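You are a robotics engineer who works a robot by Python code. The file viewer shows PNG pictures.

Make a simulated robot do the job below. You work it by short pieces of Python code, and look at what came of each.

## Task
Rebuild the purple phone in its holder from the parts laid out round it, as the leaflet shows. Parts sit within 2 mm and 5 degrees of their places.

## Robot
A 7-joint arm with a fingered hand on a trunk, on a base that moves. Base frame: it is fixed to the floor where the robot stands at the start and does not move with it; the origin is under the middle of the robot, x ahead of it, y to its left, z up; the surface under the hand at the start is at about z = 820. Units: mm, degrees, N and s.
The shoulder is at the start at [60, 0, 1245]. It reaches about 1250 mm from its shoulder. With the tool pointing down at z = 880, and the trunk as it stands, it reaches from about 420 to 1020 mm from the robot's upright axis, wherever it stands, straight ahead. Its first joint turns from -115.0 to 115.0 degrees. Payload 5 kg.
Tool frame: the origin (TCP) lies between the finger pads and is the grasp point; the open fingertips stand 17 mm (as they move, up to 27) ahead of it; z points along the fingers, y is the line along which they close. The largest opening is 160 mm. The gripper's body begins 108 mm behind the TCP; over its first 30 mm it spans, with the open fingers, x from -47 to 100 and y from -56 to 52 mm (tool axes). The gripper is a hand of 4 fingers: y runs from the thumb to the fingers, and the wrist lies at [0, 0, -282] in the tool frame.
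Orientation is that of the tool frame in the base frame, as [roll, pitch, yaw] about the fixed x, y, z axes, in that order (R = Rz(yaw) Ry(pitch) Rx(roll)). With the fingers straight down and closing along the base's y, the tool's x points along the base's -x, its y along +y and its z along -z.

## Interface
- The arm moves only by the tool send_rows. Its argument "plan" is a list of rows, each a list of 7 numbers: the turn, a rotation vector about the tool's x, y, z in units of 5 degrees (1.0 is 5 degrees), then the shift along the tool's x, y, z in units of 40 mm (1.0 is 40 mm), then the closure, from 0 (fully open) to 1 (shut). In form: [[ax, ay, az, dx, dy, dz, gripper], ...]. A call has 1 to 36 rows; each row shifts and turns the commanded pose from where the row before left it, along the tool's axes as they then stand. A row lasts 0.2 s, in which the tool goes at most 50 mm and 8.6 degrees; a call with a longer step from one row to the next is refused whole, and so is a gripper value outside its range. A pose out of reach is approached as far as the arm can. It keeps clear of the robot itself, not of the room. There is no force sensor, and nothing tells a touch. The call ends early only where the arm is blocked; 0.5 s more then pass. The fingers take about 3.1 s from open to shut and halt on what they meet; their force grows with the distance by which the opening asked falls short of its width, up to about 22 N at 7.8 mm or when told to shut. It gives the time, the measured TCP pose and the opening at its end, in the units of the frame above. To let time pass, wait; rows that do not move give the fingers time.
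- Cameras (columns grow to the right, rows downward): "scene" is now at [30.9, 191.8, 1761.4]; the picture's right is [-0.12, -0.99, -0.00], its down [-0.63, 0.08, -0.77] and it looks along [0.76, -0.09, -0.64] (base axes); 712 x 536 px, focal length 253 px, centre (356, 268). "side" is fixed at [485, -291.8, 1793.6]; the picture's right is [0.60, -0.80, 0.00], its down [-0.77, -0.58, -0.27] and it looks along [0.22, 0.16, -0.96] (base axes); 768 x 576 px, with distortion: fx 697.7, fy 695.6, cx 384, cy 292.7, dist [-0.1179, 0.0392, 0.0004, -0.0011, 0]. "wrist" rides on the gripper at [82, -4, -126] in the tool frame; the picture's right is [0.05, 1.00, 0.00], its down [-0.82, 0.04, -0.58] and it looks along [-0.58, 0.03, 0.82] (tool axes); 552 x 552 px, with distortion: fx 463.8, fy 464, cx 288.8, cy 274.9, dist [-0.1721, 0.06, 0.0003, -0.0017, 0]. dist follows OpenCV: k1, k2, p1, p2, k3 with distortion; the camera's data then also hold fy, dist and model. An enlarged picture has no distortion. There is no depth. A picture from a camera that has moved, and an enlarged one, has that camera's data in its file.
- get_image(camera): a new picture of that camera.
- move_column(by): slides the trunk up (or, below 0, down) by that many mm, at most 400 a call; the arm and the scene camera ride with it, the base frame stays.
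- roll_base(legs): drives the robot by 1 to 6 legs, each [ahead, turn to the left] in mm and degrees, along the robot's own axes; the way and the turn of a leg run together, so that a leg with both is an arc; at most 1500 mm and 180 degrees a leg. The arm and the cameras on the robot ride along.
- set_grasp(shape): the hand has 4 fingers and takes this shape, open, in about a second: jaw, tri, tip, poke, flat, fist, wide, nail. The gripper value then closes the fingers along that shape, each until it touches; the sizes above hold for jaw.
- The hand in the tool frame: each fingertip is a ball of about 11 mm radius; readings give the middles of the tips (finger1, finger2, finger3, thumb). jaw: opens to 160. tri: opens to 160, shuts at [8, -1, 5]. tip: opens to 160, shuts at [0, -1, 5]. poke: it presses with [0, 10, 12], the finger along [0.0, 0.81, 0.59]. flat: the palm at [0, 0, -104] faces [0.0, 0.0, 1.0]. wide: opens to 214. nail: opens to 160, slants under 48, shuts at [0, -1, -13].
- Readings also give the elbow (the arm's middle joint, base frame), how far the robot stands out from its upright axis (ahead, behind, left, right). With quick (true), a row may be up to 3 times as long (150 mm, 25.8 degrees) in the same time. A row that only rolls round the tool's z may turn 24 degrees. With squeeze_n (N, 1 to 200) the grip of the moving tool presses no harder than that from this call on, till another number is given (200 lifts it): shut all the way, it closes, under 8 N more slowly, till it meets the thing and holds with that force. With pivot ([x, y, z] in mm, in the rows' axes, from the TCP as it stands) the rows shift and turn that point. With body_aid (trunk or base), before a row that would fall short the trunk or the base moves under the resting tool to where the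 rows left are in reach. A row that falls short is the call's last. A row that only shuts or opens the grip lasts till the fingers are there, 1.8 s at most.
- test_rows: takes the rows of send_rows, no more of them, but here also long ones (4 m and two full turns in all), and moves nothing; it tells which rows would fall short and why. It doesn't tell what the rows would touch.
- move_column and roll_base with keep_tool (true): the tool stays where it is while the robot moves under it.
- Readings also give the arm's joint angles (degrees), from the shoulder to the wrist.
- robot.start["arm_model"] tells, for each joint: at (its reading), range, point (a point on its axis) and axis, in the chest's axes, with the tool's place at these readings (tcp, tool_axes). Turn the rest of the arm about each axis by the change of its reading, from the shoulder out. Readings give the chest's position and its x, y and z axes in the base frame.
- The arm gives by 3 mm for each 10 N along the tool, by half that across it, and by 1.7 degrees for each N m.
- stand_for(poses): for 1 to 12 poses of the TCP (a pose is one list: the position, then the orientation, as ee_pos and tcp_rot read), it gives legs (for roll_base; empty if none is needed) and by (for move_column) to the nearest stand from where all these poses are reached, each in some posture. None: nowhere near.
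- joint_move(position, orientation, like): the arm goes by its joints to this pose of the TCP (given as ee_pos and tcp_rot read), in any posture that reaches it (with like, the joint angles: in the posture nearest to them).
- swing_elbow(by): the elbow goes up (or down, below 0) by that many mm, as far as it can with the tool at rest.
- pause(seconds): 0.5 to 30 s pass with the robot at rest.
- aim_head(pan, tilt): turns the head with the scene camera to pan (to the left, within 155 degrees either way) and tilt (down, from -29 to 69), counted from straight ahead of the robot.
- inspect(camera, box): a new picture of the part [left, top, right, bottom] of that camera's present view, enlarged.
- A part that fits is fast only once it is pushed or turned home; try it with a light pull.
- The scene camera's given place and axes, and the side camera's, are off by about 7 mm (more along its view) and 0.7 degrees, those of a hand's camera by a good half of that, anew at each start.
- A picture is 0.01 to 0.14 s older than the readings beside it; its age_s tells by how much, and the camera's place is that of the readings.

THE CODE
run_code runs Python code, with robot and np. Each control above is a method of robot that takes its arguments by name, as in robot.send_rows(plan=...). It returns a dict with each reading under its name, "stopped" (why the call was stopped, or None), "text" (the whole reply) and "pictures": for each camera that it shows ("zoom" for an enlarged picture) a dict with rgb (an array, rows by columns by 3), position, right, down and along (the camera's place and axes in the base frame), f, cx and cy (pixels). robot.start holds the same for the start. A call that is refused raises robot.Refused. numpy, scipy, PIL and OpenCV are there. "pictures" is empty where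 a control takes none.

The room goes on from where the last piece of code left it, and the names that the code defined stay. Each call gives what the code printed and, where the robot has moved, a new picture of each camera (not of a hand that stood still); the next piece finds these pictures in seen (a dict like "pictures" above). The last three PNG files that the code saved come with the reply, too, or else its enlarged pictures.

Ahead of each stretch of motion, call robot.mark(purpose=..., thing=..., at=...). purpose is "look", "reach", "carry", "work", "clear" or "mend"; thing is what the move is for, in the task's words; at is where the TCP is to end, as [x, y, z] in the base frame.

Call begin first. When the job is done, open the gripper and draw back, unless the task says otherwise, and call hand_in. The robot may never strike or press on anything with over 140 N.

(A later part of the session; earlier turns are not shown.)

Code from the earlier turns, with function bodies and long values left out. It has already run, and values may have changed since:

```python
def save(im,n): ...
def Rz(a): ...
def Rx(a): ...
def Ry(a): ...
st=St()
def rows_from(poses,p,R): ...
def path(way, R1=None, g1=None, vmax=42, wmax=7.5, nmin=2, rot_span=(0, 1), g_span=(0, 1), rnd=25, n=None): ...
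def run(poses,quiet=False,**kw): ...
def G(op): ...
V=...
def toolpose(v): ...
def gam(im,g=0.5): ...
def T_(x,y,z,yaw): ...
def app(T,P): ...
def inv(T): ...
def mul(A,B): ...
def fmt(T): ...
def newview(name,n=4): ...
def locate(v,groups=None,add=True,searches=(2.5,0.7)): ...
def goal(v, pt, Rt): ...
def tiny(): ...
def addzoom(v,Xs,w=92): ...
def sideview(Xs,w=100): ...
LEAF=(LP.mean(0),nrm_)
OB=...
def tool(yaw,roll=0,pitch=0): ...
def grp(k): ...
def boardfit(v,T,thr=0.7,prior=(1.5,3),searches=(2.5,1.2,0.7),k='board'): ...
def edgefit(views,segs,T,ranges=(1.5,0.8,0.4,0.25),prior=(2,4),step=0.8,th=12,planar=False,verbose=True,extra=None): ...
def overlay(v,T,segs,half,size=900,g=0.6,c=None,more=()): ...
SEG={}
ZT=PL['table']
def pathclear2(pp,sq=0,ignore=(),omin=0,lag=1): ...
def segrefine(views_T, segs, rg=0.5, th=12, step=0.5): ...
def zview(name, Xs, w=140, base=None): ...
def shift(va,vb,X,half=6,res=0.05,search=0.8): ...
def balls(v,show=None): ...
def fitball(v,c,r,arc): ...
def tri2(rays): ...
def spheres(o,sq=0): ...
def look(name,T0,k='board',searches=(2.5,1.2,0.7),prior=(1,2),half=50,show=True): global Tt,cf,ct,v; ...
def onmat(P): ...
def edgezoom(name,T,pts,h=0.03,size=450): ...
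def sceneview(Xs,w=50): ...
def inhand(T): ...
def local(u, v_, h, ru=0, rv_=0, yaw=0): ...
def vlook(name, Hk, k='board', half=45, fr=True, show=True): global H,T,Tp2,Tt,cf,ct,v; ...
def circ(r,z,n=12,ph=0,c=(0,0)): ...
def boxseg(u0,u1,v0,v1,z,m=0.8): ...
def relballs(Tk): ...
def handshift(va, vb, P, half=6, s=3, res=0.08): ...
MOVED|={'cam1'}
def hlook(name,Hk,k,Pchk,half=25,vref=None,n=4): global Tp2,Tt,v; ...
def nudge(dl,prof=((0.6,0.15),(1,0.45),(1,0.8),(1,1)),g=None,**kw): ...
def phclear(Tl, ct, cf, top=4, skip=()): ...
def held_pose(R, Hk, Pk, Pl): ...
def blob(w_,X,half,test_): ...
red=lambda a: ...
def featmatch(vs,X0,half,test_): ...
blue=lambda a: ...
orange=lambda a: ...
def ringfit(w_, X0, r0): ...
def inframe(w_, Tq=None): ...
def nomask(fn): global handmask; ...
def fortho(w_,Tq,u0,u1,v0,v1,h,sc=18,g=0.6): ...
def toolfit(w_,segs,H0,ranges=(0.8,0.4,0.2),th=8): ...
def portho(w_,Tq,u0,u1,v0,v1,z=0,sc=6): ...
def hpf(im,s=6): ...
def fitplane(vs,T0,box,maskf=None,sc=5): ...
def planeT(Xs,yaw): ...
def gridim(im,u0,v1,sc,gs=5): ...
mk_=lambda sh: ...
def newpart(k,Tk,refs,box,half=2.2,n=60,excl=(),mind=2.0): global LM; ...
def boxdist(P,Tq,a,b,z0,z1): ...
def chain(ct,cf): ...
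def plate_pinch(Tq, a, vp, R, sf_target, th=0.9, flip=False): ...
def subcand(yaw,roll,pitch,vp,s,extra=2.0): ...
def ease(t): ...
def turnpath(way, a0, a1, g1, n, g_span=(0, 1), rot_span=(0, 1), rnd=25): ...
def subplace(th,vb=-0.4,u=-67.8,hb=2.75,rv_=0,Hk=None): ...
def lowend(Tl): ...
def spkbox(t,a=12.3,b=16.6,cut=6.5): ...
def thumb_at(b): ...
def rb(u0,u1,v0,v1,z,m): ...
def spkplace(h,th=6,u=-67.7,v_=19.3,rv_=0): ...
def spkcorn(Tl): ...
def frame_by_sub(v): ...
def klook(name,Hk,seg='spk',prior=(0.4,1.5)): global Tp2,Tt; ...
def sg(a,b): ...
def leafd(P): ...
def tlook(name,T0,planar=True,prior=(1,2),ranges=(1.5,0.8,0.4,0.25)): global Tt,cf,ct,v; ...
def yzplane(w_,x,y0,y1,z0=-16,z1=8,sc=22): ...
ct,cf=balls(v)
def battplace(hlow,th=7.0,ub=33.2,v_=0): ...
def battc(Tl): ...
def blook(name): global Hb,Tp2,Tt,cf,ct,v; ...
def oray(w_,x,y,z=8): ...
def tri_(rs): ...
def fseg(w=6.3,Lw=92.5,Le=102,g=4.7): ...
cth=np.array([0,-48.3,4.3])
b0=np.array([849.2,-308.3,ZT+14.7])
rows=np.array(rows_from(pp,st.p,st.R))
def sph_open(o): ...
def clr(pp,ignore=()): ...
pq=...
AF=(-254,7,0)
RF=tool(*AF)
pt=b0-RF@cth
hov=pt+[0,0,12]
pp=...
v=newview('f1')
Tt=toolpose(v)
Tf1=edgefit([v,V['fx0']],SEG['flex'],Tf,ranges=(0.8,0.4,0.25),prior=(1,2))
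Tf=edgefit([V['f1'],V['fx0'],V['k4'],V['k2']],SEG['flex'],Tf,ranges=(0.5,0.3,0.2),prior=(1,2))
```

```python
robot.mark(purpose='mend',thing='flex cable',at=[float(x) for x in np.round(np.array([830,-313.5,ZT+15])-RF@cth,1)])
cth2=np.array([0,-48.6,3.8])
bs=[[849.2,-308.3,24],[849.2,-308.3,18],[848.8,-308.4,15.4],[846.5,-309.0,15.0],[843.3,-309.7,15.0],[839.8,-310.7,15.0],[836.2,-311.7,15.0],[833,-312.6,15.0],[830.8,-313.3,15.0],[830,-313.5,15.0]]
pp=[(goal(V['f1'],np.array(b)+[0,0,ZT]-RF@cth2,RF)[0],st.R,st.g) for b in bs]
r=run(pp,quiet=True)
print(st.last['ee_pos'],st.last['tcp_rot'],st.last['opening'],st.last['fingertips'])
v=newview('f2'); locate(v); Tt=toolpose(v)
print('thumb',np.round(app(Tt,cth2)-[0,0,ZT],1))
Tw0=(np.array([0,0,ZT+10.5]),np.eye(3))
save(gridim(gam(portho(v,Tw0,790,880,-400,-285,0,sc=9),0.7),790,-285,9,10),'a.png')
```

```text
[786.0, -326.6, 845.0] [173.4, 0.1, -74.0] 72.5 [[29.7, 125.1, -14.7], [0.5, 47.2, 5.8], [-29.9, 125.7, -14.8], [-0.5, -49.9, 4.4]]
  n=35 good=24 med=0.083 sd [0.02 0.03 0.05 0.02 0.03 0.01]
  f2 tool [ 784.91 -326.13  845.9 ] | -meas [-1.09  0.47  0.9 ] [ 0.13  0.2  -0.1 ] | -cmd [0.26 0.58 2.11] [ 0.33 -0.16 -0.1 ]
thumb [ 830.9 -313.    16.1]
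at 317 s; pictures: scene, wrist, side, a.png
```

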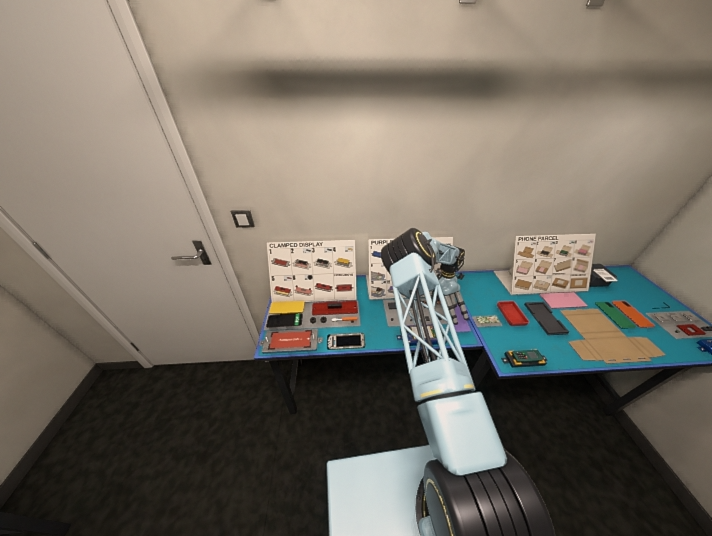

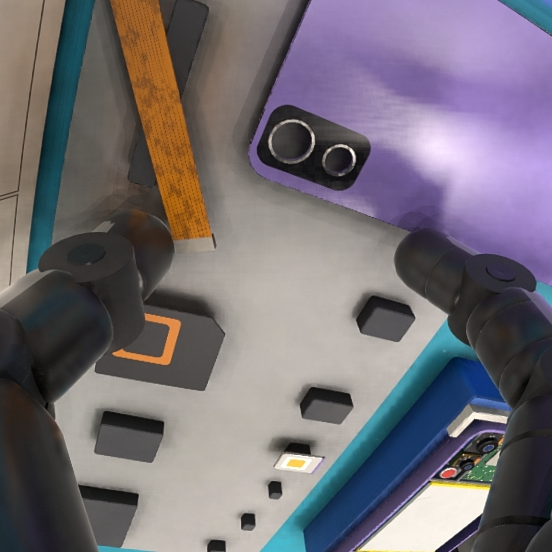

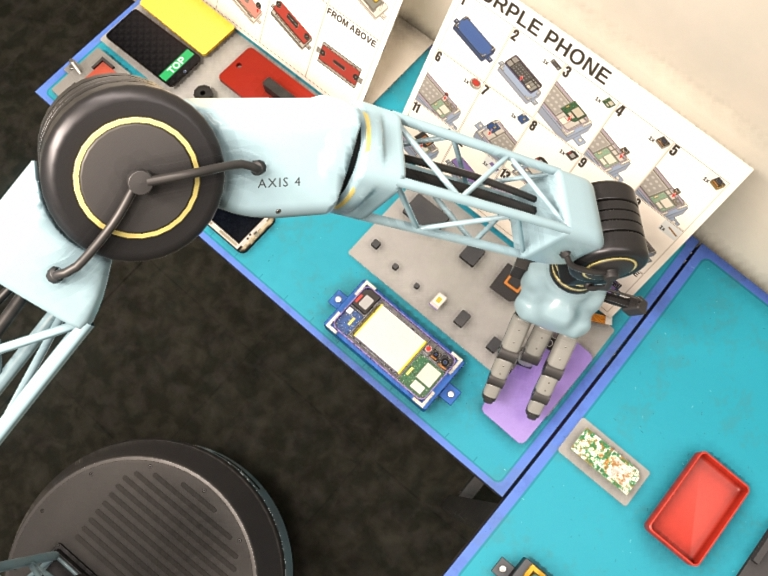

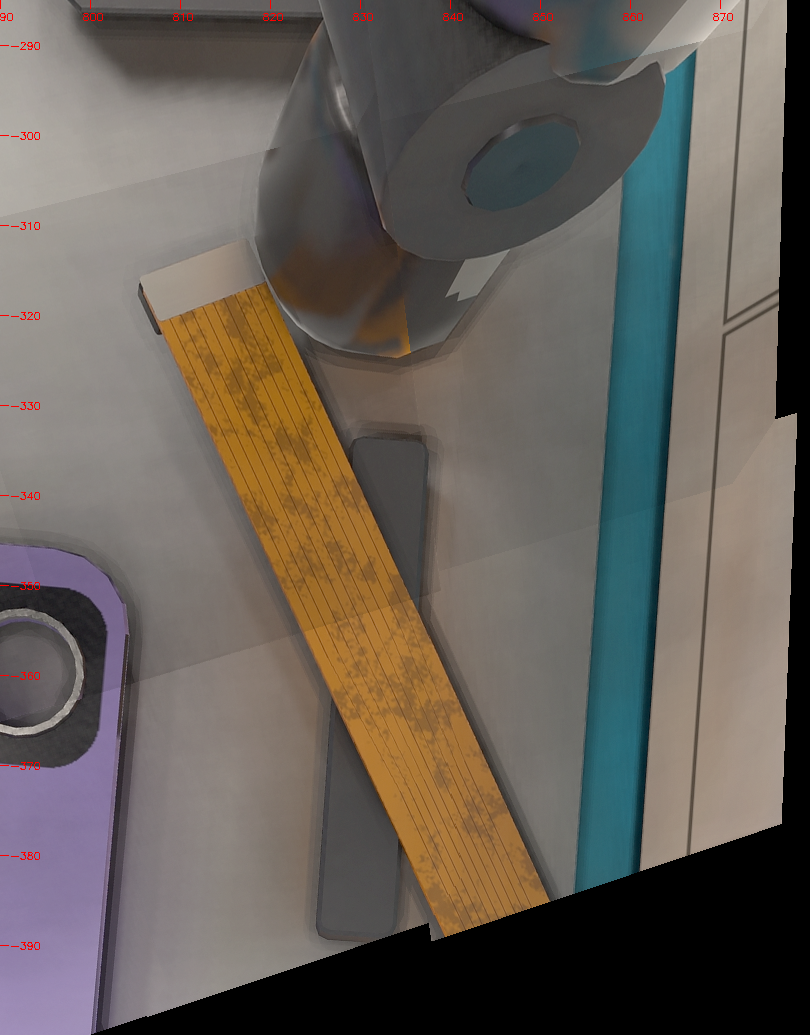

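```python
v=V['f2']; addzoom(v,[np.array([813,-318,ZT+14]),np.array([824,-343,ZT+12]),np.array([836,-368,ZT+9])])
best=[]
for z,pit,rol in ((10.5,0,0),(14,4,-8),(17,8,-16)):
    P=np.array([813.8,-318.5,ZT+10.5]); d=P-v.C; P=v.C+d*((ZT+z-v.C[2])/d[2])
    Q=np.array([844.5,-386,ZT+10.5]); d=Q-v.C; Q=v.C+d*((ZT+z-73*np.sin(np.radians(pit))-v.C[2])/d[2])
    T0=(P,Rz(np.degrees(np.arctan2(*(Q-P)[[1,0]])))@Ry(pit)@Rx(rol))
    try:
        T1=boardfit(v,T0,k='flex',thr=0.6,prior=(4,8),searches=(2.0,1.2,0.7)); print(fmt(T0),'->',fmt(T1)); best.append(T1)
    except Exception as e: print('fail',e)
vs=sideview([np.array([856,-408,826.])],w=40)
Tq=best[-1]
a=overlay(v,Tq,SEG['flex'],50,c=app(Tq,[35,0,0]),size=800); b=overlay(vs,Tq,SEG['flex'],25,c=app(Tq,[97,0,0]),size=800)
save(np.hstack([a,b]),'a.png')
```

```text
n=40 good=35 med=0.028 sd [0.02 0.03 0.06 0.32 0.53 0.07]
[ 813.8  -318.5   830.79] rpy [  0.     0.   -65.54] -> [ 814.6  -321.63  835.19] rpy [ -8.5    6.51 -64.14]
  n=40 good=35 med=0.028 sd [0.02 0.03 0.06 0.32 0.53 0.08]
[ 814.05 -320.64  834.29] rpy [ -8.     4.   -64.78] -> [ 814.6  -321.64  835.19] rpy [ -8.53   6.5  -64.14]
  n=40 good=35 med=0.029 sd [0.02 0.03 0.07 0.33 0.53 0.09]
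[ 814.26 -322.47  837.29] rpy [-16.     8.   -63.99] -> [ 814.6  -321.64  835.19] rpy [ -8.58   6.5  -64.14]
at 323 s; pictures: a.png
```

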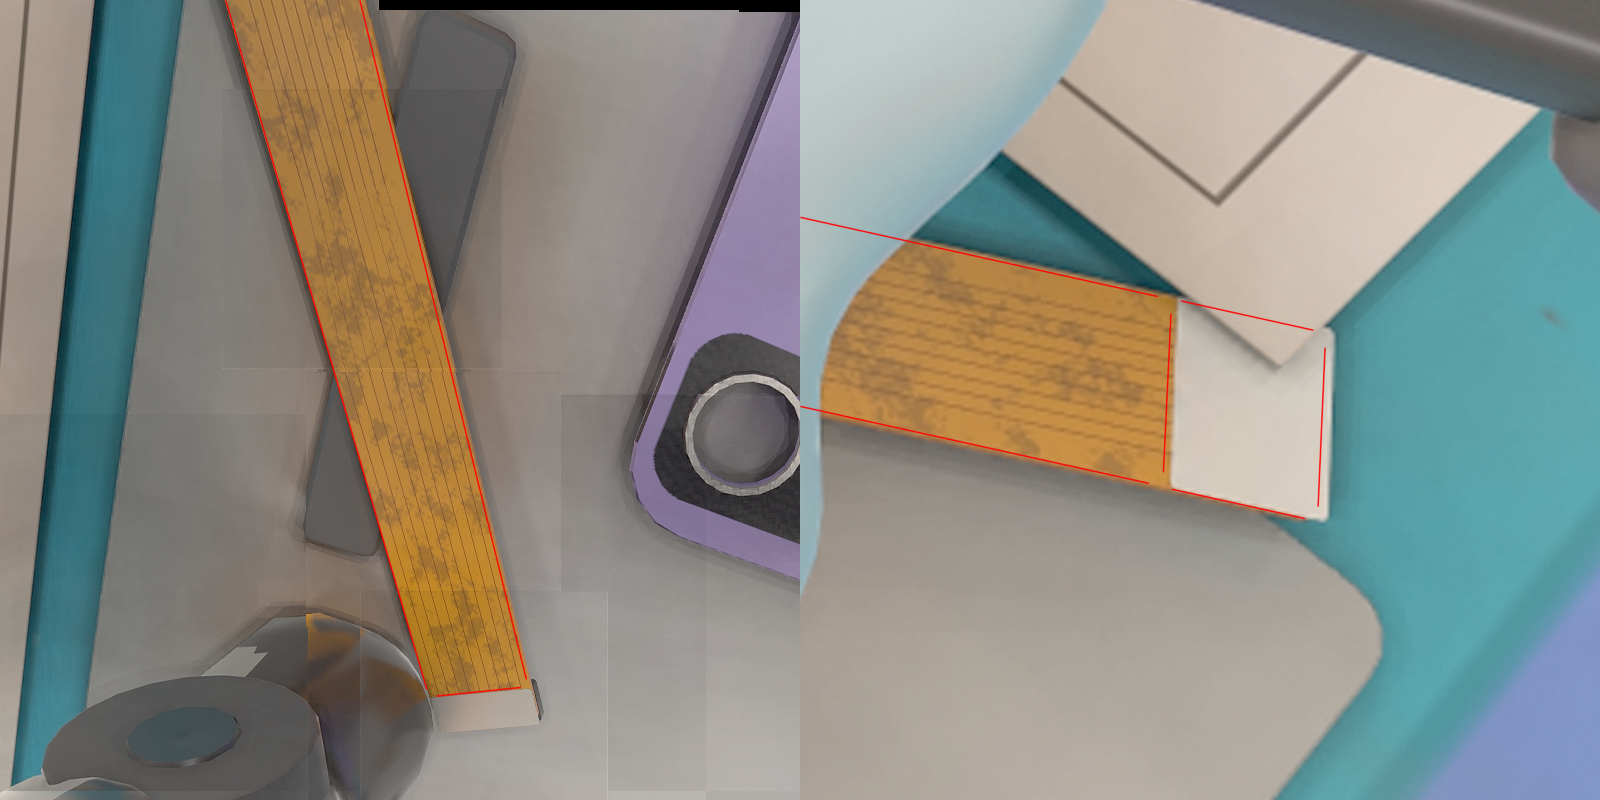

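```python
Tf2=best[1]
def flexpinch(Tq,dz=0,u=-2.4,roll=0.5):
    return mul(Tq,(np.array([u,-0.9,-3.15+dz]),Rx(180)@Rx(roll)))
Tw=flexpinch(Tf2,dz=9); print(fmt(Tw), np.round(app(Tw,[0,100,0])-Tw[0],1))
pc,Rc=goal(V['f2'],Tw[0],Tw[1]); pc=pc+[0,0,0.8]
robot.mark(purpose='reach',thing='flex cable',at=[float(x) for x in np.round(flexpinch(Tf2)[0],1)])
p0=st.p.copy(); R0=st.R.copy()
way=[p0+[1.5,0.5,3],p0+[1.5,0.5,12],p0+[2,0.8,18],p0+[5,1.5,19]]
pp=[(q,R0,G(o)) for q,o in zip(way,(73,73,68,58))]
from scipy.spatial.transform import Rotation as Rot
rv_=Rot.from_matrix(R0.T@Rc).as_rotvec(); pa=way[-1]; N=7
for i in range(1,N+1):
    s=ease(i/N); q=pa+(pc-pa)*np.array([s,s,ease(np.clip((i-1)/(N-1),0,1))])
    pp.append((q,R0@Rot.from_rotvec(rv_*s).as_matrix(),G(max(9.3,58-10*i))))
pp.append(pp[-1])
OB['flex']=(T_(836.3,-366.3,0,-64.1),55,6.5,16)
print(clr(pp)); print([ (np.round(q[0]-[0,0,ZT]).tolist(),round(160*(1-q[2]))) for q in pp])
```

```text
[ 813.83 -320.1   841.34] rpy [171.97   6.5  -64.14] [-88.4 -44.6  13.9]
[(np.float64(0.5), 't', 'flex', 0), (np.float64(2.3), 't', 'mat', 0), (np.float64(3.7), 'f', 'back', 0), (np.float64(7.8), 'f', 'flex', 10), (8.4, 'tm', 'leaf', 10), (12.0, 'tk', 'leaf', 10)]
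[([786.0, -326.0, 26.0], 73), ([786.0, -326.0, 35.0], 73), ([787.0, -326.0, 41.0], 68), ([790.0, -325.0, 42.0], 58), ([791.0, -325.0, 42.0], 48), ([794.0, -324.0, 41.0], 38), ([799.0, -323.0, 37.0], 28), ([804.0, -322.0, 31.0], 18), ([809.0, -322.0, 26.0], 9), ([812.0, -321.0, 21.0], 9), ([814.0, -321.0, 20.0], 9), ([814.0, -321.0, 20.0], 9)]
at 323 s; pictures: none, as the robot has not moved
```

```python
r=run(pp,quiet=True)
print(st.last['t'],st.last['ee_pos'],st.last['tcp_rot'],st.last['opening'],st.last['fingertips'])
def flook(name,T0,prior=(3,6),searches=(2.5,1.2,0.7),half=45):
    global v,Tt,ct,cf
    v=newview(name); locate(v); Tt=toolpose(v); ct,cf=balls(v)
    addzoom(v,[app(T0,[u_,0,0]) for u_ in (3,28,52)])
    T1=boardfit(v,T0,k='flex',thr=0.6,prior=prior,searches=searches); print('flex',fmt(T1),'tool in part',fmt(mul(inv(T1),Tt)))
    print('balls in part',np.round(app(inv(T1),app(Tt,ct)),2),np.round(app(inv(T1),app(Tt,cf)),2))
    save(overlay(v,T1,SEG['flex'],half,c=app(T1,[18,0,0])),'a.png')
    return T1
Tf3=flook('f3',Tf2)
```

```text
330.1 [811.6, -320.7, 839.9] [171.7, 6.1, -64.1] 11.3 [[29.5, 120.9, -11.2], [-0.5, 13.9, -12.2], [-29.8, 123.3, -13.2], [0.8, -20.8, -13.9]]
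  n=32 good=24 med=0.086 sd [0.04 0.02 0.05 0.01 0.03 0.01]
  f3 tool [ 811.97 -320.37  840.99] | -meas [0.37 0.33 1.09] [ 0.04 -0.05 -0.  ] | -cmd [-1.6   0.31  0.96] [-0.11 -0.13 -0.02]
  thumb [  0.   -20.67 -13.94] read [  0.8 -20.8 -13.9] finger [  0.    14.87 -11.55] read [ -0.5  13.9 -12.2]
  n=40 good=40 med=0.023 sd [0.04 0.05 0.07 0.31 0.52 0.08]
flex [ 814.42 -321.67  836.03] rpy [-10.05   6.13 -64.13] tool in part [-2.75 -2.43  4.34] rpy [-178.2    -0.02    0.03]
balls in part [-2.77 17.79 18.92] [ -2.75 -17.65  15.41]
at 330 s; pictures: scene, wrist, side, a.png
```

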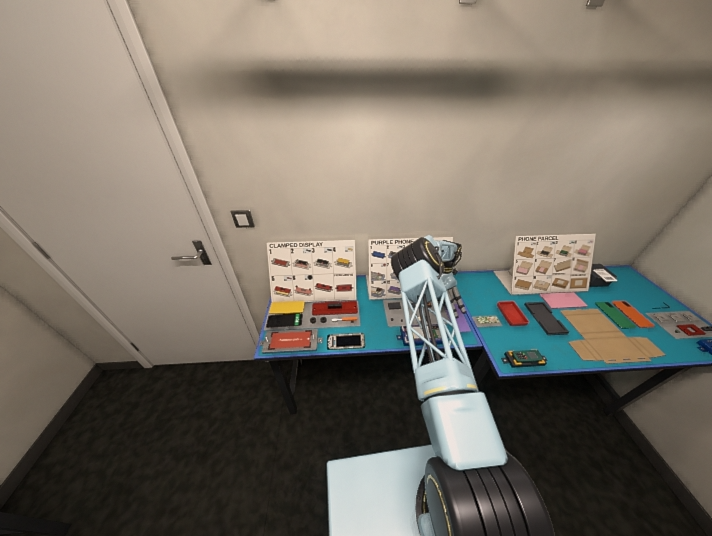

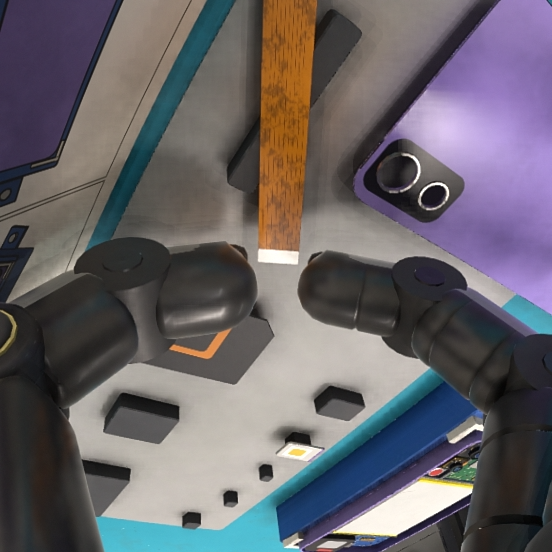

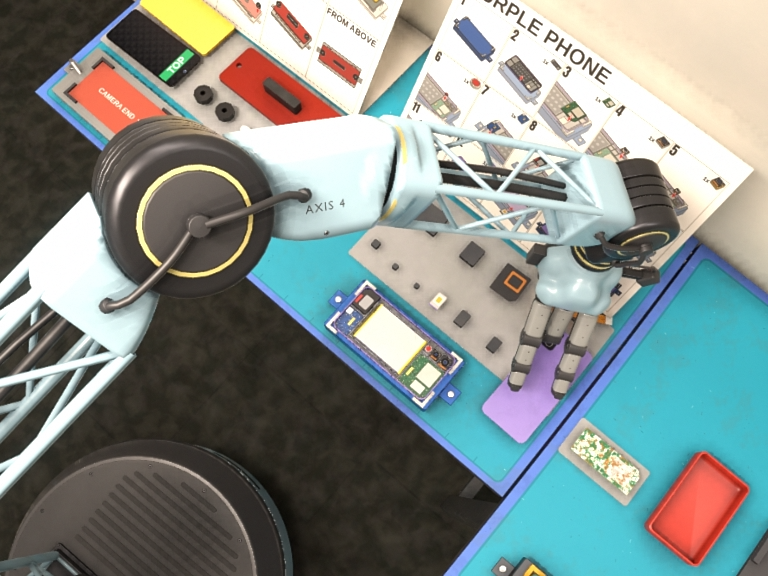

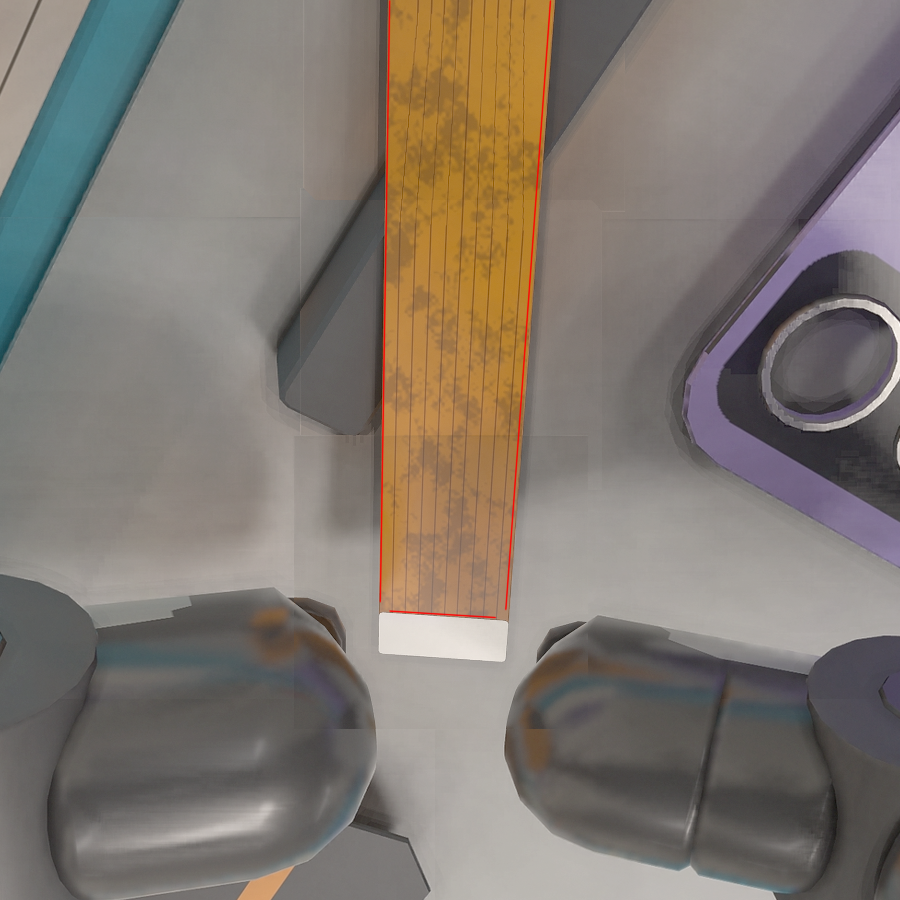

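```python
Tw0=(np.array([0,0,ZT+9.9]),np.eye(3))
ims=[gridim(gam(portho(w_,Tw0,815,850,-395,-325,0,sc=12),0.6),815,-325,12,5) for w_ in (V['fx0'],V['f2'],V['f3'])]
save(np.hstack(ims),'a.png')
for nm,Tq in (('Tf',Tf),('Tf2',Tf2),('Tf3',Tf3)):
    print(nm,[np.round(app(inv(Tq),[837.0+0.068*(y+336),y,ZT+9.9]),2).tolist() for y in (-336,-348,-360,-372)])
save(gridim(gam(portho(V['f3'],Tf3,-10,60,-10,10,0,sc=20),0.7),-10,10,20,5),'b.png')
```

```text
Tf [[22.06, 2.08, -0.95], [33.3, -2.21, -0.88], [44.53, -6.51, -0.81], [55.77, -10.8, -0.74]]
Tf2 [[23.11, 14.09, -0.32], [33.49, 8.02, -0.03], [43.87, 1.94, 0.25], [54.24, -4.14, 0.54]]
Tf3 [[23.24, 14.43, -0.87], [33.62, 8.36, -0.81], [44.0, 2.29, -0.76], [54.39, -3.79, -0.7]]
at 330 s; pictures: a.png, b.png
```

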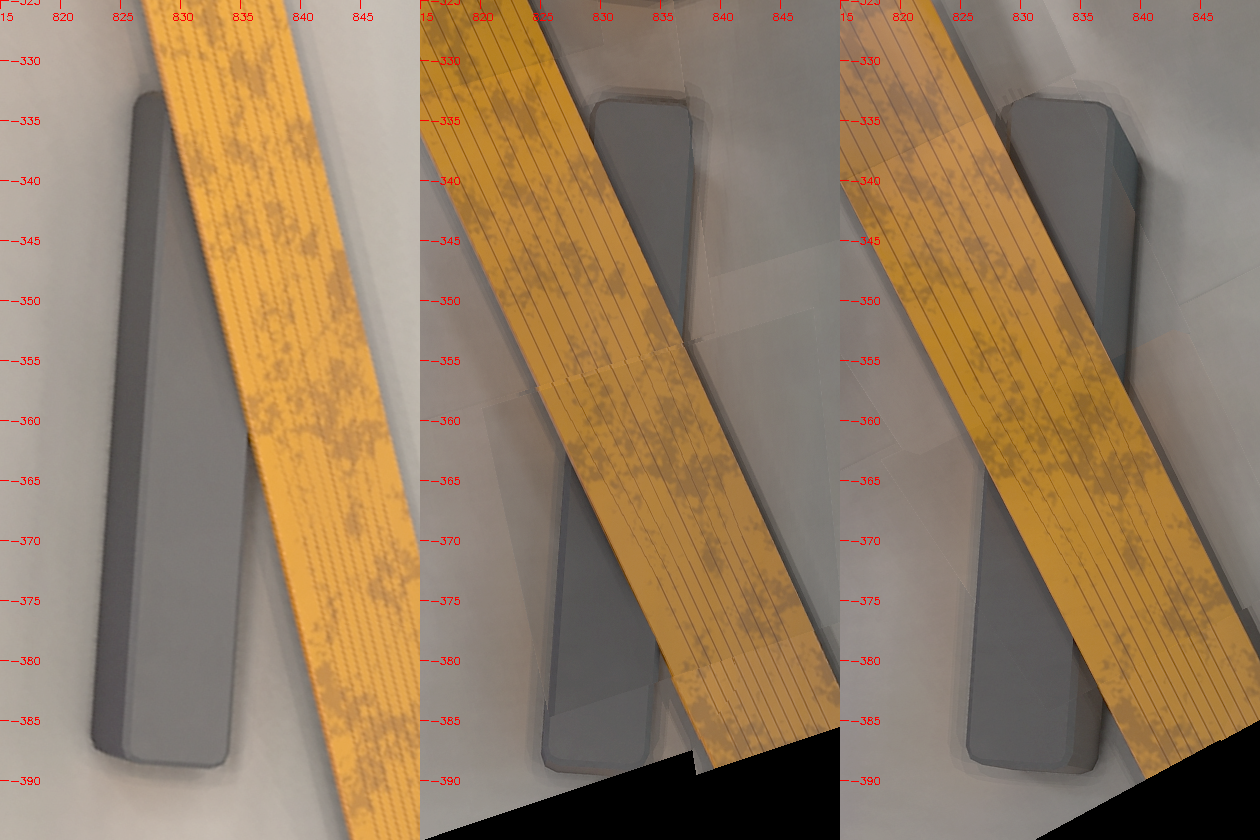

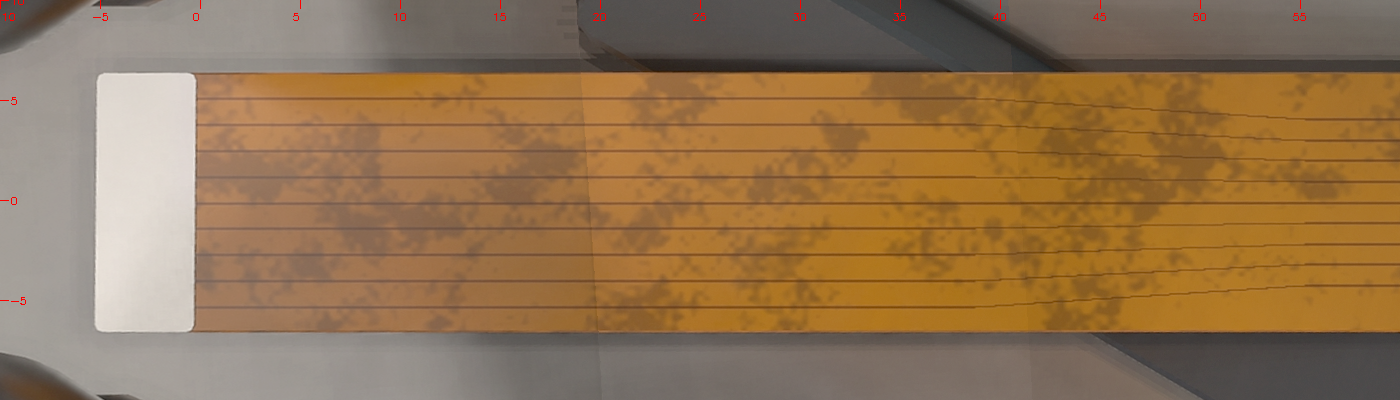

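```python
SEG['flex']=[sg([-0.2,-5.3,0],[-0.2,5.3,0]),sg([1,-6.55,0],[94,-6.55,0]),sg([1,6.4,0],[94,6.4,0]),sg([94.9,-5.3,0],[94.9,5.3,0]),sg([104.8,-5.3,0],[104.8,5.3,0]),sg([95.5,6.4,0],[104,6.4,0]),sg([95.5,-6.55,0],[104,-6.55,0])]
Tw=mul(Tf3,(np.array([-2.5,-1.6,-3.15]),Rx(180)@Rx(0.0)))
pc,Rc=goal(V['f3'],Tw[0],Tw[1]); pc=pc+[-0.4,0,0]
kn=app(Tw,[0,-41.8,-20]); c_=abs(Tw[1][:,0]@LEAF[1]); print('knuckle clearance',leafd(kn)-1.1-12.5*c_-14.4*np.sqrt(1-c_*c_), 'z',kn[2]-ZT)
p0=st.p.copy(); d=pc-p0; print(np.round(d,2))
pp=path([pc],Rc,st.g,n=5,rot_span=(0,0.5))
pp=[(p0+d*np.array([a,a,b]),Rq,g) for (a,b),(_,Rq,g) in zip(((0.3,0.12),(0.6,0.4),(0.85,0.72),(1,0.93),(1,1)),pp)]
r=run(pp,quiet=True)
print(st.last['t'],st.last['ee_pos'],st.last['tcp_rot'],st.last['opening'],st.last['fingertips'])
Tf4=flook('f4',Tf3,half=35)
```

```text
knuckle clearance 2.4879358207656637 z 25.52553186988814
[-1.08  0.28 -7.5 ]
331.7 [811.5, -319.9, 834.0] [170.0, 6.4, -64.3] 9.6 [[30.0, 124.5, -15.8], [-0.6, 15.1, -12.1], [-30.3, 121.6, -13.0], [0.8, -17.0, -14.2]]
  n=34 good=26 med=0.075 sd [0.03 0.02 0.04 0.01 0.02 0.01]
  f4 tool [ 812.07 -320.29  833.68] | -meas [ 0.57 -0.39 -0.32] [-0.02 -0.11  0.1 ] | -cmd [-0.42  0.11  1.15] [ 0.14 -0.16 -0.11]
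  thumb [  0.   -17.64 -13.2 ] read [  0.8 -17.  -14.2] finger [  0.    15.69 -11.54] read [ -0.6  15.1 -12.1]
too few 0
flex [ 818.25 -319.57  832.67] rpy [ -3.73  -4.08 -73.31] tool in part [-1.01 -6.18  0.69] rpy [174.48   9.75   9.87]
balls in part [-2.33 12.7  11.96] [  3.64 -20.09  13.49]
at 335 s; pictures: scene, wrist, side, a.png
```

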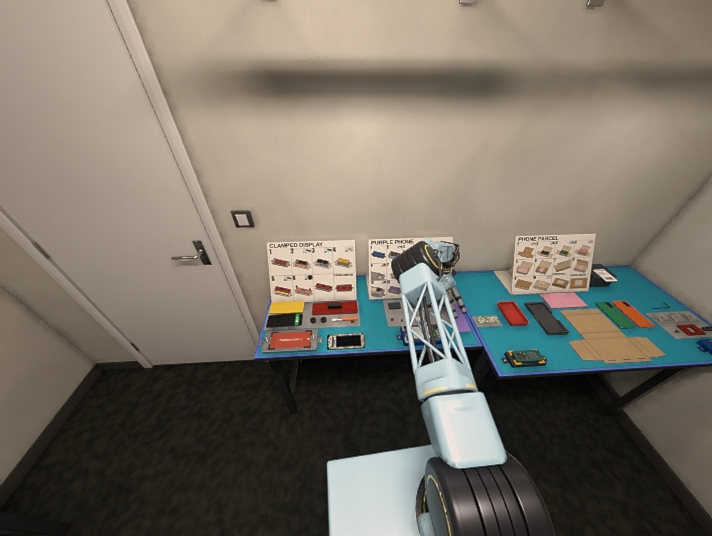

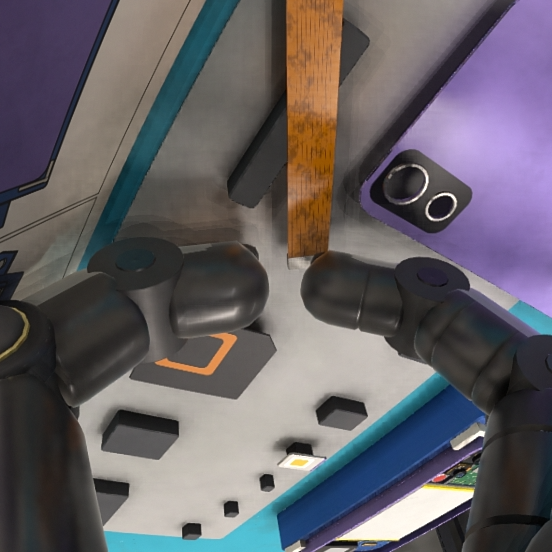

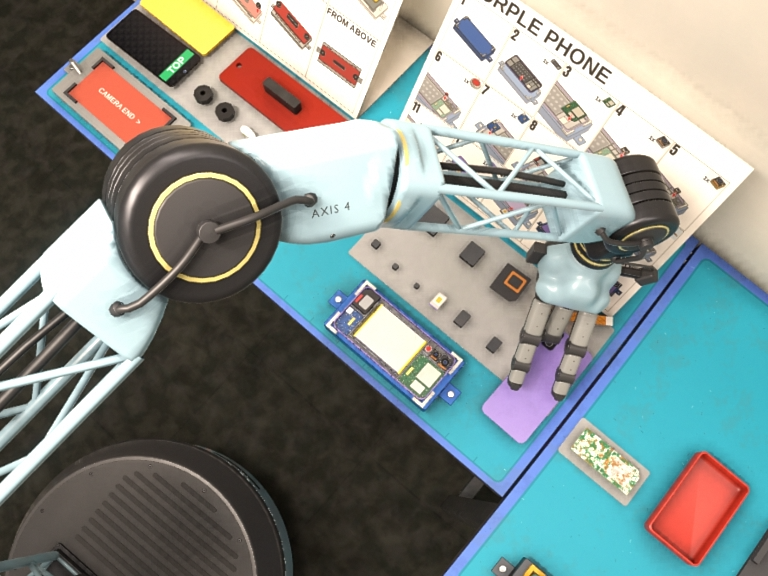

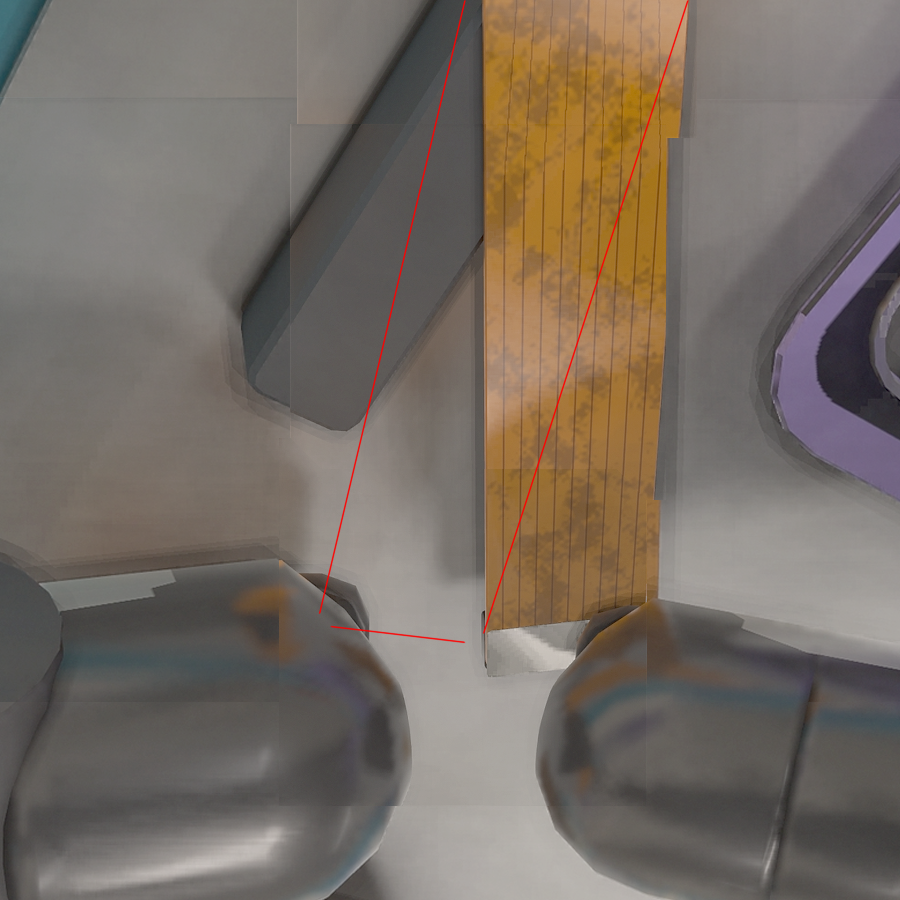

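```python
v=newview('f5'); locate(v); Tt=toolpose(v); ct,cf=balls(v)
print(robot.get_image(camera='wrist')['text'][:200])
Tw0=(np.array([0,0,ZT+9.9]),np.eye(3))
vs=sideview([np.array([850,-408,832.]),np.array([840,-390,832.])],w=50)
a=gridim(gam(portho(v,Tw0,790,870,-420,-300,0,sc=8),0.7),790,-300,8,10); b=gridim(gam(portho(vs,Tw0,790,870,-420,-300,0,sc=8),0.7),790,-300,8,10)
save(np.hstack([a,b]),'a.png')
```

```text
n=33 good=28 med=0.077 sd [0.03 0.02 0.04 0.01 0.02 0.01]
  f5 tool [ 812.17 -320.36  833.44] | -meas [ 0.67 -0.46 -0.56] [-0.02  0.12 -0.01] | -cmd [-0.32  0.04  0.91] [ 0.14  0.06 -0.21]
  thumb [  0.   -17.33 -13.41] read [  0.8 -17.  -14.2] finger [  0.    15.69 -11.59] read [ -0.6  15.1 -12.1]
taken
at 335 s; pictures: a.png
```

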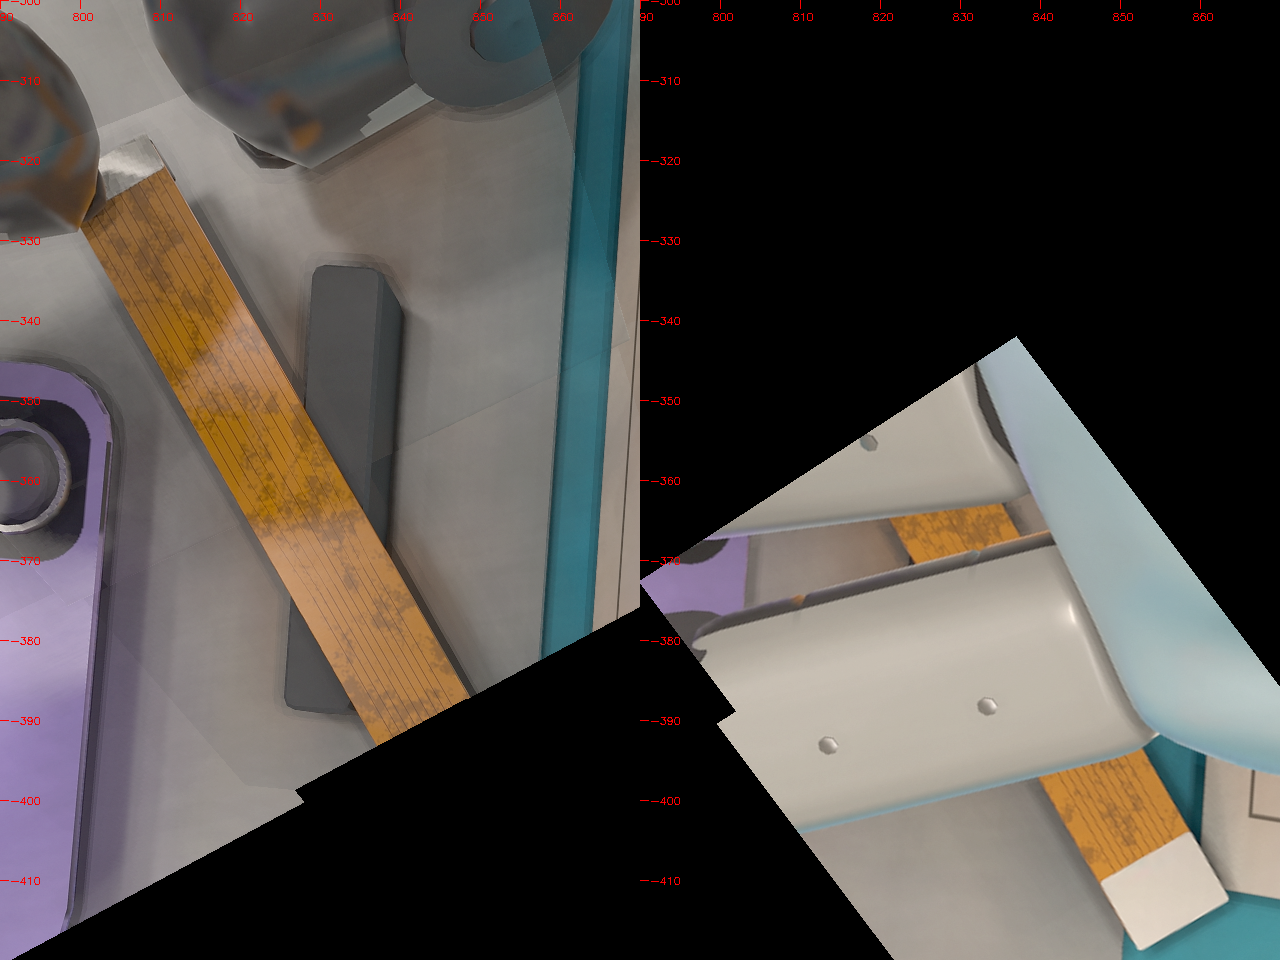

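```python
v=V['f5']; addzoom(v,[np.array([807,-326,ZT+6]),np.array([820,-348,ZT+9]),np.array([833,-371,ZT+12])])
for z,pit,rol in ((10.5,0,0),(7,-4,8),(5,-7,12)):
    P=np.array([805.5,-324.2,ZT+9.9]); d=P-v.C; P=v.C+d*((ZT+z-v.C[2])/d[2])
    Q=np.array([842.5,-390,ZT+9.9]); d=Q-v.C; Q=v.C+d*((ZT+z-75*np.sin(np.radians(pit))-v.C[2])/d[2])
    T0=(P,Rz(np.degrees(np.arctan2(*(Q-P)[[1,0]])))@Ry(pit)@Rx(rol))
    try:
        T1=boardfit(v,T0,k='flex',thr=0.6,prior=(4,8),searches=(2.0,1.2,0.7)); print(fmt(T0),'->',fmt(T1))
    except Exception as e: print('fail',e)
Tf5=T1
T2=edgefit([v,vs],SEG['flex'],Tf5,ranges=(0.8,0.4,0.25),prior=(1,2)); print(fmt(T2))
print([np.round(app(Tf5,c)-[0,0,ZT],1).tolist() for c in ([-5,-6.5,-3],[-5,6.5,-3],[-2.7,0,0],[104.8,-6.5,0],[104.8,6.4,0],[42,0,0],[50,0,0])])
a=overlay(v,Tf5,SEG['flex'],50,c=app(Tf5,[35,0,0]),size=800); b=overlay(vs,Tf5,SEG['flex'],25,c=app(Tf5,[97,0,0]),size=800)
save(np.hstack([a,b]),'a.png')
```

```text
n=39 good=39 med=0.036 sd [0.08 0.09 0.12 0.28 0.4  0.05]
[ 805.87 -324.58  830.79] rpy [  0.     0.   -60.65] -> [ 805.64 -324.7   830.84] rpy [  0.54  -0.27 -60.14]
  n=39 good=39 med=0.036 sd [0.08 0.09 0.12 0.28 0.39 0.04]
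[ 803.71 -322.36  827.29] rpy [  8.    -4.   -59.78] -> [ 805.64 -324.7   830.84] rpy [  0.58  -0.27 -60.14]
  n=39 good=39 med=0.036 sd [0.08 0.09 0.12 0.27 0.38 0.04]
[ 802.48 -321.1   825.29] rpy [ 12.    -7.   -59.18] -> [ 805.65 -324.71  830.86] rpy [  0.75  -0.3  -60.12]
  edgefit n [195, 117] inl [195, 66] sd [0.03 0.03 0.07 0.18 0.29 0.02]
[ 805.66 -324.66  830.92] rpy [ -0.77  -0.   -60.17]
[[797.6, -323.6, 7.5], [808.8, -317.1, 7.6], [804.3, -322.4, 10.6], [852.2, -418.8, 11.0], [863.4, -412.4, 11.2], [826.6, -361.1, 10.8], [830.6, -368.1, 10.8]]
at 335 s; pictures: a.png
```

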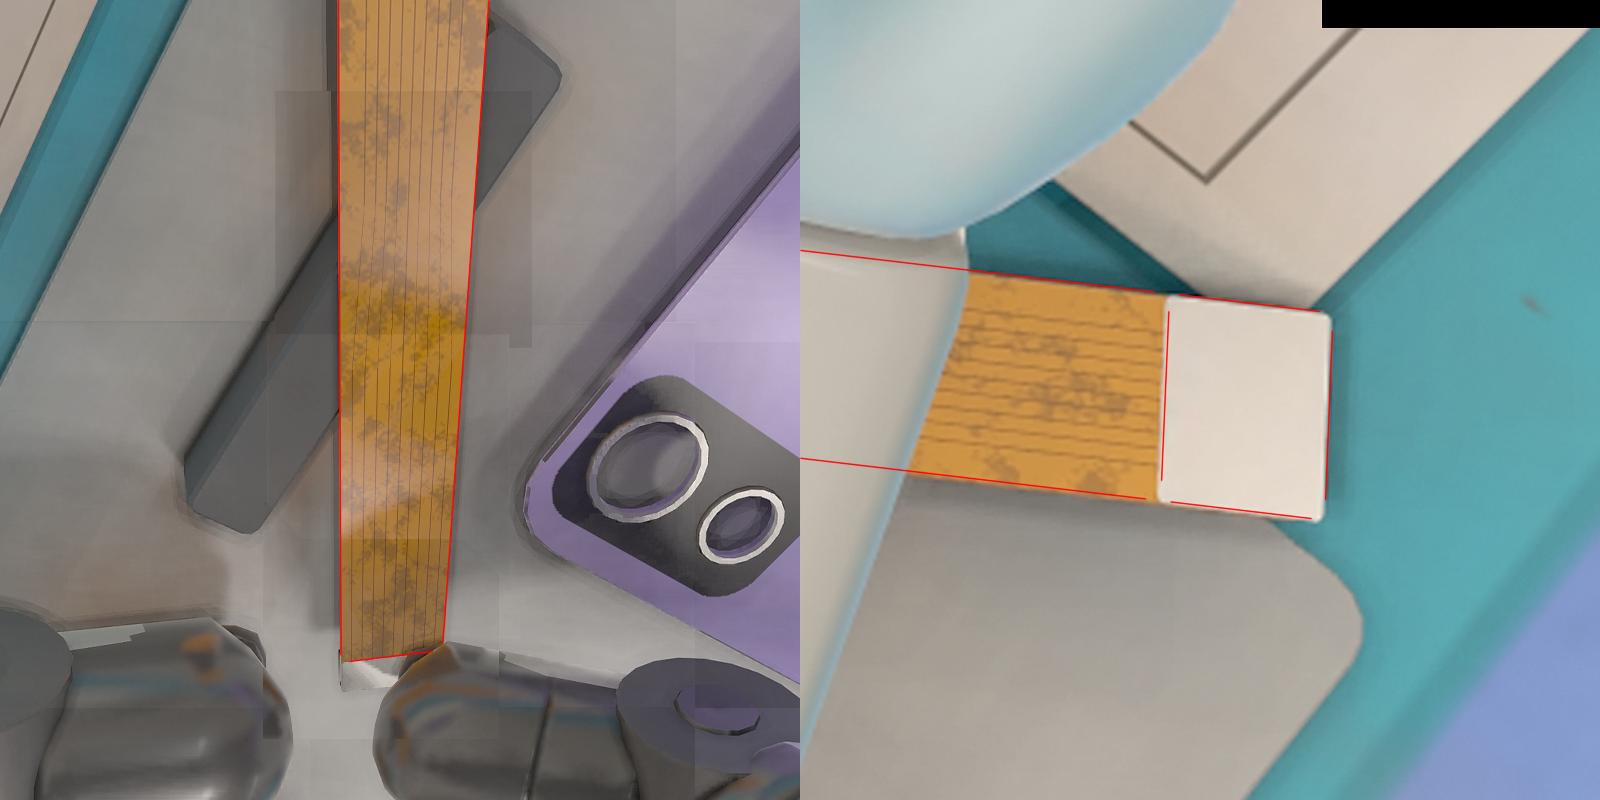

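```python
Tf5=(np.array([805.65,-324.68,830.9]),Rz(-60.15))
robot.mark(purpose='reach',thing='flex cable',at=[float(x) for x in np.round(app(Tf5,[-2.6,0,-3.2]),1)])
def fpose(Tq,dz=0,rho=7.0):
    R=Tq[1]@Rx(180)@Rx(-rho)
    # finger nail edge 0.7 below the top, at the -v wall
    E=app(Tq,[-2.6,-6.55,-0.7+dz]); return (E-R@np.array([0,6.55,-1.75]),R)
Tw=fpose(Tf5,dz=5.5); print(fmt(Tw),np.round(app(Tw,[0,100,0])-Tw[0],1), fmt(mul(inv(Tf5),fpose(Tf5))))
```

```text
[ 804.13 -322.56  833.16] rpy [173.     0.   -60.15] [-86.1 -49.4  12.2] [-2.6  -0.26 -3.24] rpy [173.   0.   0.]
at 335 s; pictures: none, as the robot has not moved
```

```python
import datetime, inspect as _i
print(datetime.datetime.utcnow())
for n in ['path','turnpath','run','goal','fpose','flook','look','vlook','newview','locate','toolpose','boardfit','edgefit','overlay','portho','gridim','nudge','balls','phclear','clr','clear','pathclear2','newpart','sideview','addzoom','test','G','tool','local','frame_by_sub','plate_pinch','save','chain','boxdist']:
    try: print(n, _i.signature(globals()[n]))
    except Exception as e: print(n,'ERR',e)
print(st)
print(Tf5)
print(fmt(fpose(Tf5,dz=5.5)))
print(V['f5'].keys())
```

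```text
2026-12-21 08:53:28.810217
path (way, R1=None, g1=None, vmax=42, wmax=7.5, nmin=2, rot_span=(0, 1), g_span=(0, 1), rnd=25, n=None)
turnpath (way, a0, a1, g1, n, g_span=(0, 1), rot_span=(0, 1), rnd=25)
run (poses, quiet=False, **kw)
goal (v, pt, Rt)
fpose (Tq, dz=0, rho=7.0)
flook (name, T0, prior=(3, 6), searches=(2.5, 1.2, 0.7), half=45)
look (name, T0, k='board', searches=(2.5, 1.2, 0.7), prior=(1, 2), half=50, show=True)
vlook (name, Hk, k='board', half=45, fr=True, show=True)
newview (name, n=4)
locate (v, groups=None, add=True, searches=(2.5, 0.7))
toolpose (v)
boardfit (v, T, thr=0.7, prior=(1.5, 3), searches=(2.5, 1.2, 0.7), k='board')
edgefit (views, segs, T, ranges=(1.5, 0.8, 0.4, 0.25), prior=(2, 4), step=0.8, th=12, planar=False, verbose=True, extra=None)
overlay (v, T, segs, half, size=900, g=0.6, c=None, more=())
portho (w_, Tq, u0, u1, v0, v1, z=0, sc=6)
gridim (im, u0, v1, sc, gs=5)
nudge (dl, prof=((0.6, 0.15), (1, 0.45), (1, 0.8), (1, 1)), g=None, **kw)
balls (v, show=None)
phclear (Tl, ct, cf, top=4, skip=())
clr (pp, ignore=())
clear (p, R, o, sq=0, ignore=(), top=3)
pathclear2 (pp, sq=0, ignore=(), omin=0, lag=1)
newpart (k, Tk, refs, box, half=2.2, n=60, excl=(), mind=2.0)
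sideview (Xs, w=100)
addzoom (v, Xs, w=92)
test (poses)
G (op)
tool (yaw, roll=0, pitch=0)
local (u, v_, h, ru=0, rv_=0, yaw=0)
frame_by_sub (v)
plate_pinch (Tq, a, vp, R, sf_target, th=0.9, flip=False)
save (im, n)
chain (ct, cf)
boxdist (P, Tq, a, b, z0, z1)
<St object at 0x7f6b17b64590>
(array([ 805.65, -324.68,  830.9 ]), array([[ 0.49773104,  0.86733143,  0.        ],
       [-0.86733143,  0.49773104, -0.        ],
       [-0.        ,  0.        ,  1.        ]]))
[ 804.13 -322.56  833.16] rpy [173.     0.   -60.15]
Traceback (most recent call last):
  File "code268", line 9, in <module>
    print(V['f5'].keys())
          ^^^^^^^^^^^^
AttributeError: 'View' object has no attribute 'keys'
at 335 s; pictures: none, as the robot has not moved
```

```python
print(vars(st))
print({k:(type(x)) for k,x in vars(V['f5']).items()})
from PIL import Image
a=robot.get_image(camera='wrist'); b=robot.get_image(camera='side')
print(a['text'])
Image.fromarray(a['pictures']['wrist']['rgb']).resize((1104,1104)).save('w.png')
z=robot.inspect(camera='side',box=[380,100,700,340])
Image.fromarray(z['pictures']['zoom']['rgb']).save('z.png')
Image.fromarray(b['pictures']['side']['rgb']).save('s.png')
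```

```text
{'p': array([ 812.49498354, -320.39956145,  832.53121688]), 'R': array([[ 0.43401494, -0.87723185, -0.20517142],
       [-0.89423142, -0.44714907,  0.02019586],
       [-0.10945866,  0.17470543, -0.97851766]]), 'g': np.float64(0.941875), 'last': {'stopped': None, 'text': "t: 331.7\nee_pos: [811.5, -319.9, 834.0]\ntcp_rot: [170.0, 6.4, -64.3]\nopening: 9.6\nshape: nail\nfingertips: [[30.0, 124.5, -15.8], [-0.6, 15.1, -12.1], [-30.3, 121.6, -13.0], [0.8, -17.0, -14.2]]\njoint angles: [2.4, 79.4, -45.8, 57.5, 45.6, 70.7, 110.9]\nelbow: [553.9, -52.8, 1309.3]\njoints allow a turn about the tool's z of: [60.0, -320.0]\ntrunk travel left (down, up): [-600.0, 390.0]\nrobot x, y, heading: [-0.7, -1.0, 0.2]\nstands out: [937.0, 310.0, 350.0, 422.0]\nchest position: [-0.4, 1.1, 1245.0]\nchest axes: [[1.0, 0.0, 0.0], [0.0, 1.0, 0.0], [0.0, 0.0, 1.0]]\nhead pan, tilt: [-6.9, 39.7]", 't': 331.7, 'ee_pos': [811.5, -319.9, 834.0], 'tcp_rot': [170.0, 6.4, -64.3], 'opening': 9.6, 'shape': 'nail', 'fingertips': [[30.0, 124.5, -15.8], [-0.6, 15.1, -12.1], [-30.3, 121.6, -13.0], [0.8, -17.0, -14.2]], 'joint angles': [2.4, 79.4, -45.8, 57.5, 45.6, 70.7, 110.9], 'elbow': [553.9, -52.8, 1309.3], "joints allow a turn about the tool's z of": [60.0, -320.0], 'trunk travel left (down, up)': [-600.0, 390.0], 'robot x, y, heading': [-0.7, -1.0, 0.2], 'stands out': [937.0, 310.0, 350.0, 422.0], 'chest position': [-0.4, 1.1, 1245.0], 'chest axes': [[1.0, 0.0, 0.0], [0.0, 1.0, 0.0], [0.0, 0.0, 1.0]], 'head pan, tilt': [-6.9, 39.7], 'pictures': {}}}
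{'name': <class 'str'>, 'zs': <class 'list'>, 'kind': <class 'str'>, 'info': <class 'dict'>, 'C0': <class 'numpy.ndarray'>, 'R0': <class 'numpy.ndarray'>, 'C': <class 'numpy.ndarray'>, 'R': <class 'numpy.ndarray'>}
taken
at 335 s; pictures: w.png, z.png, s.png
```

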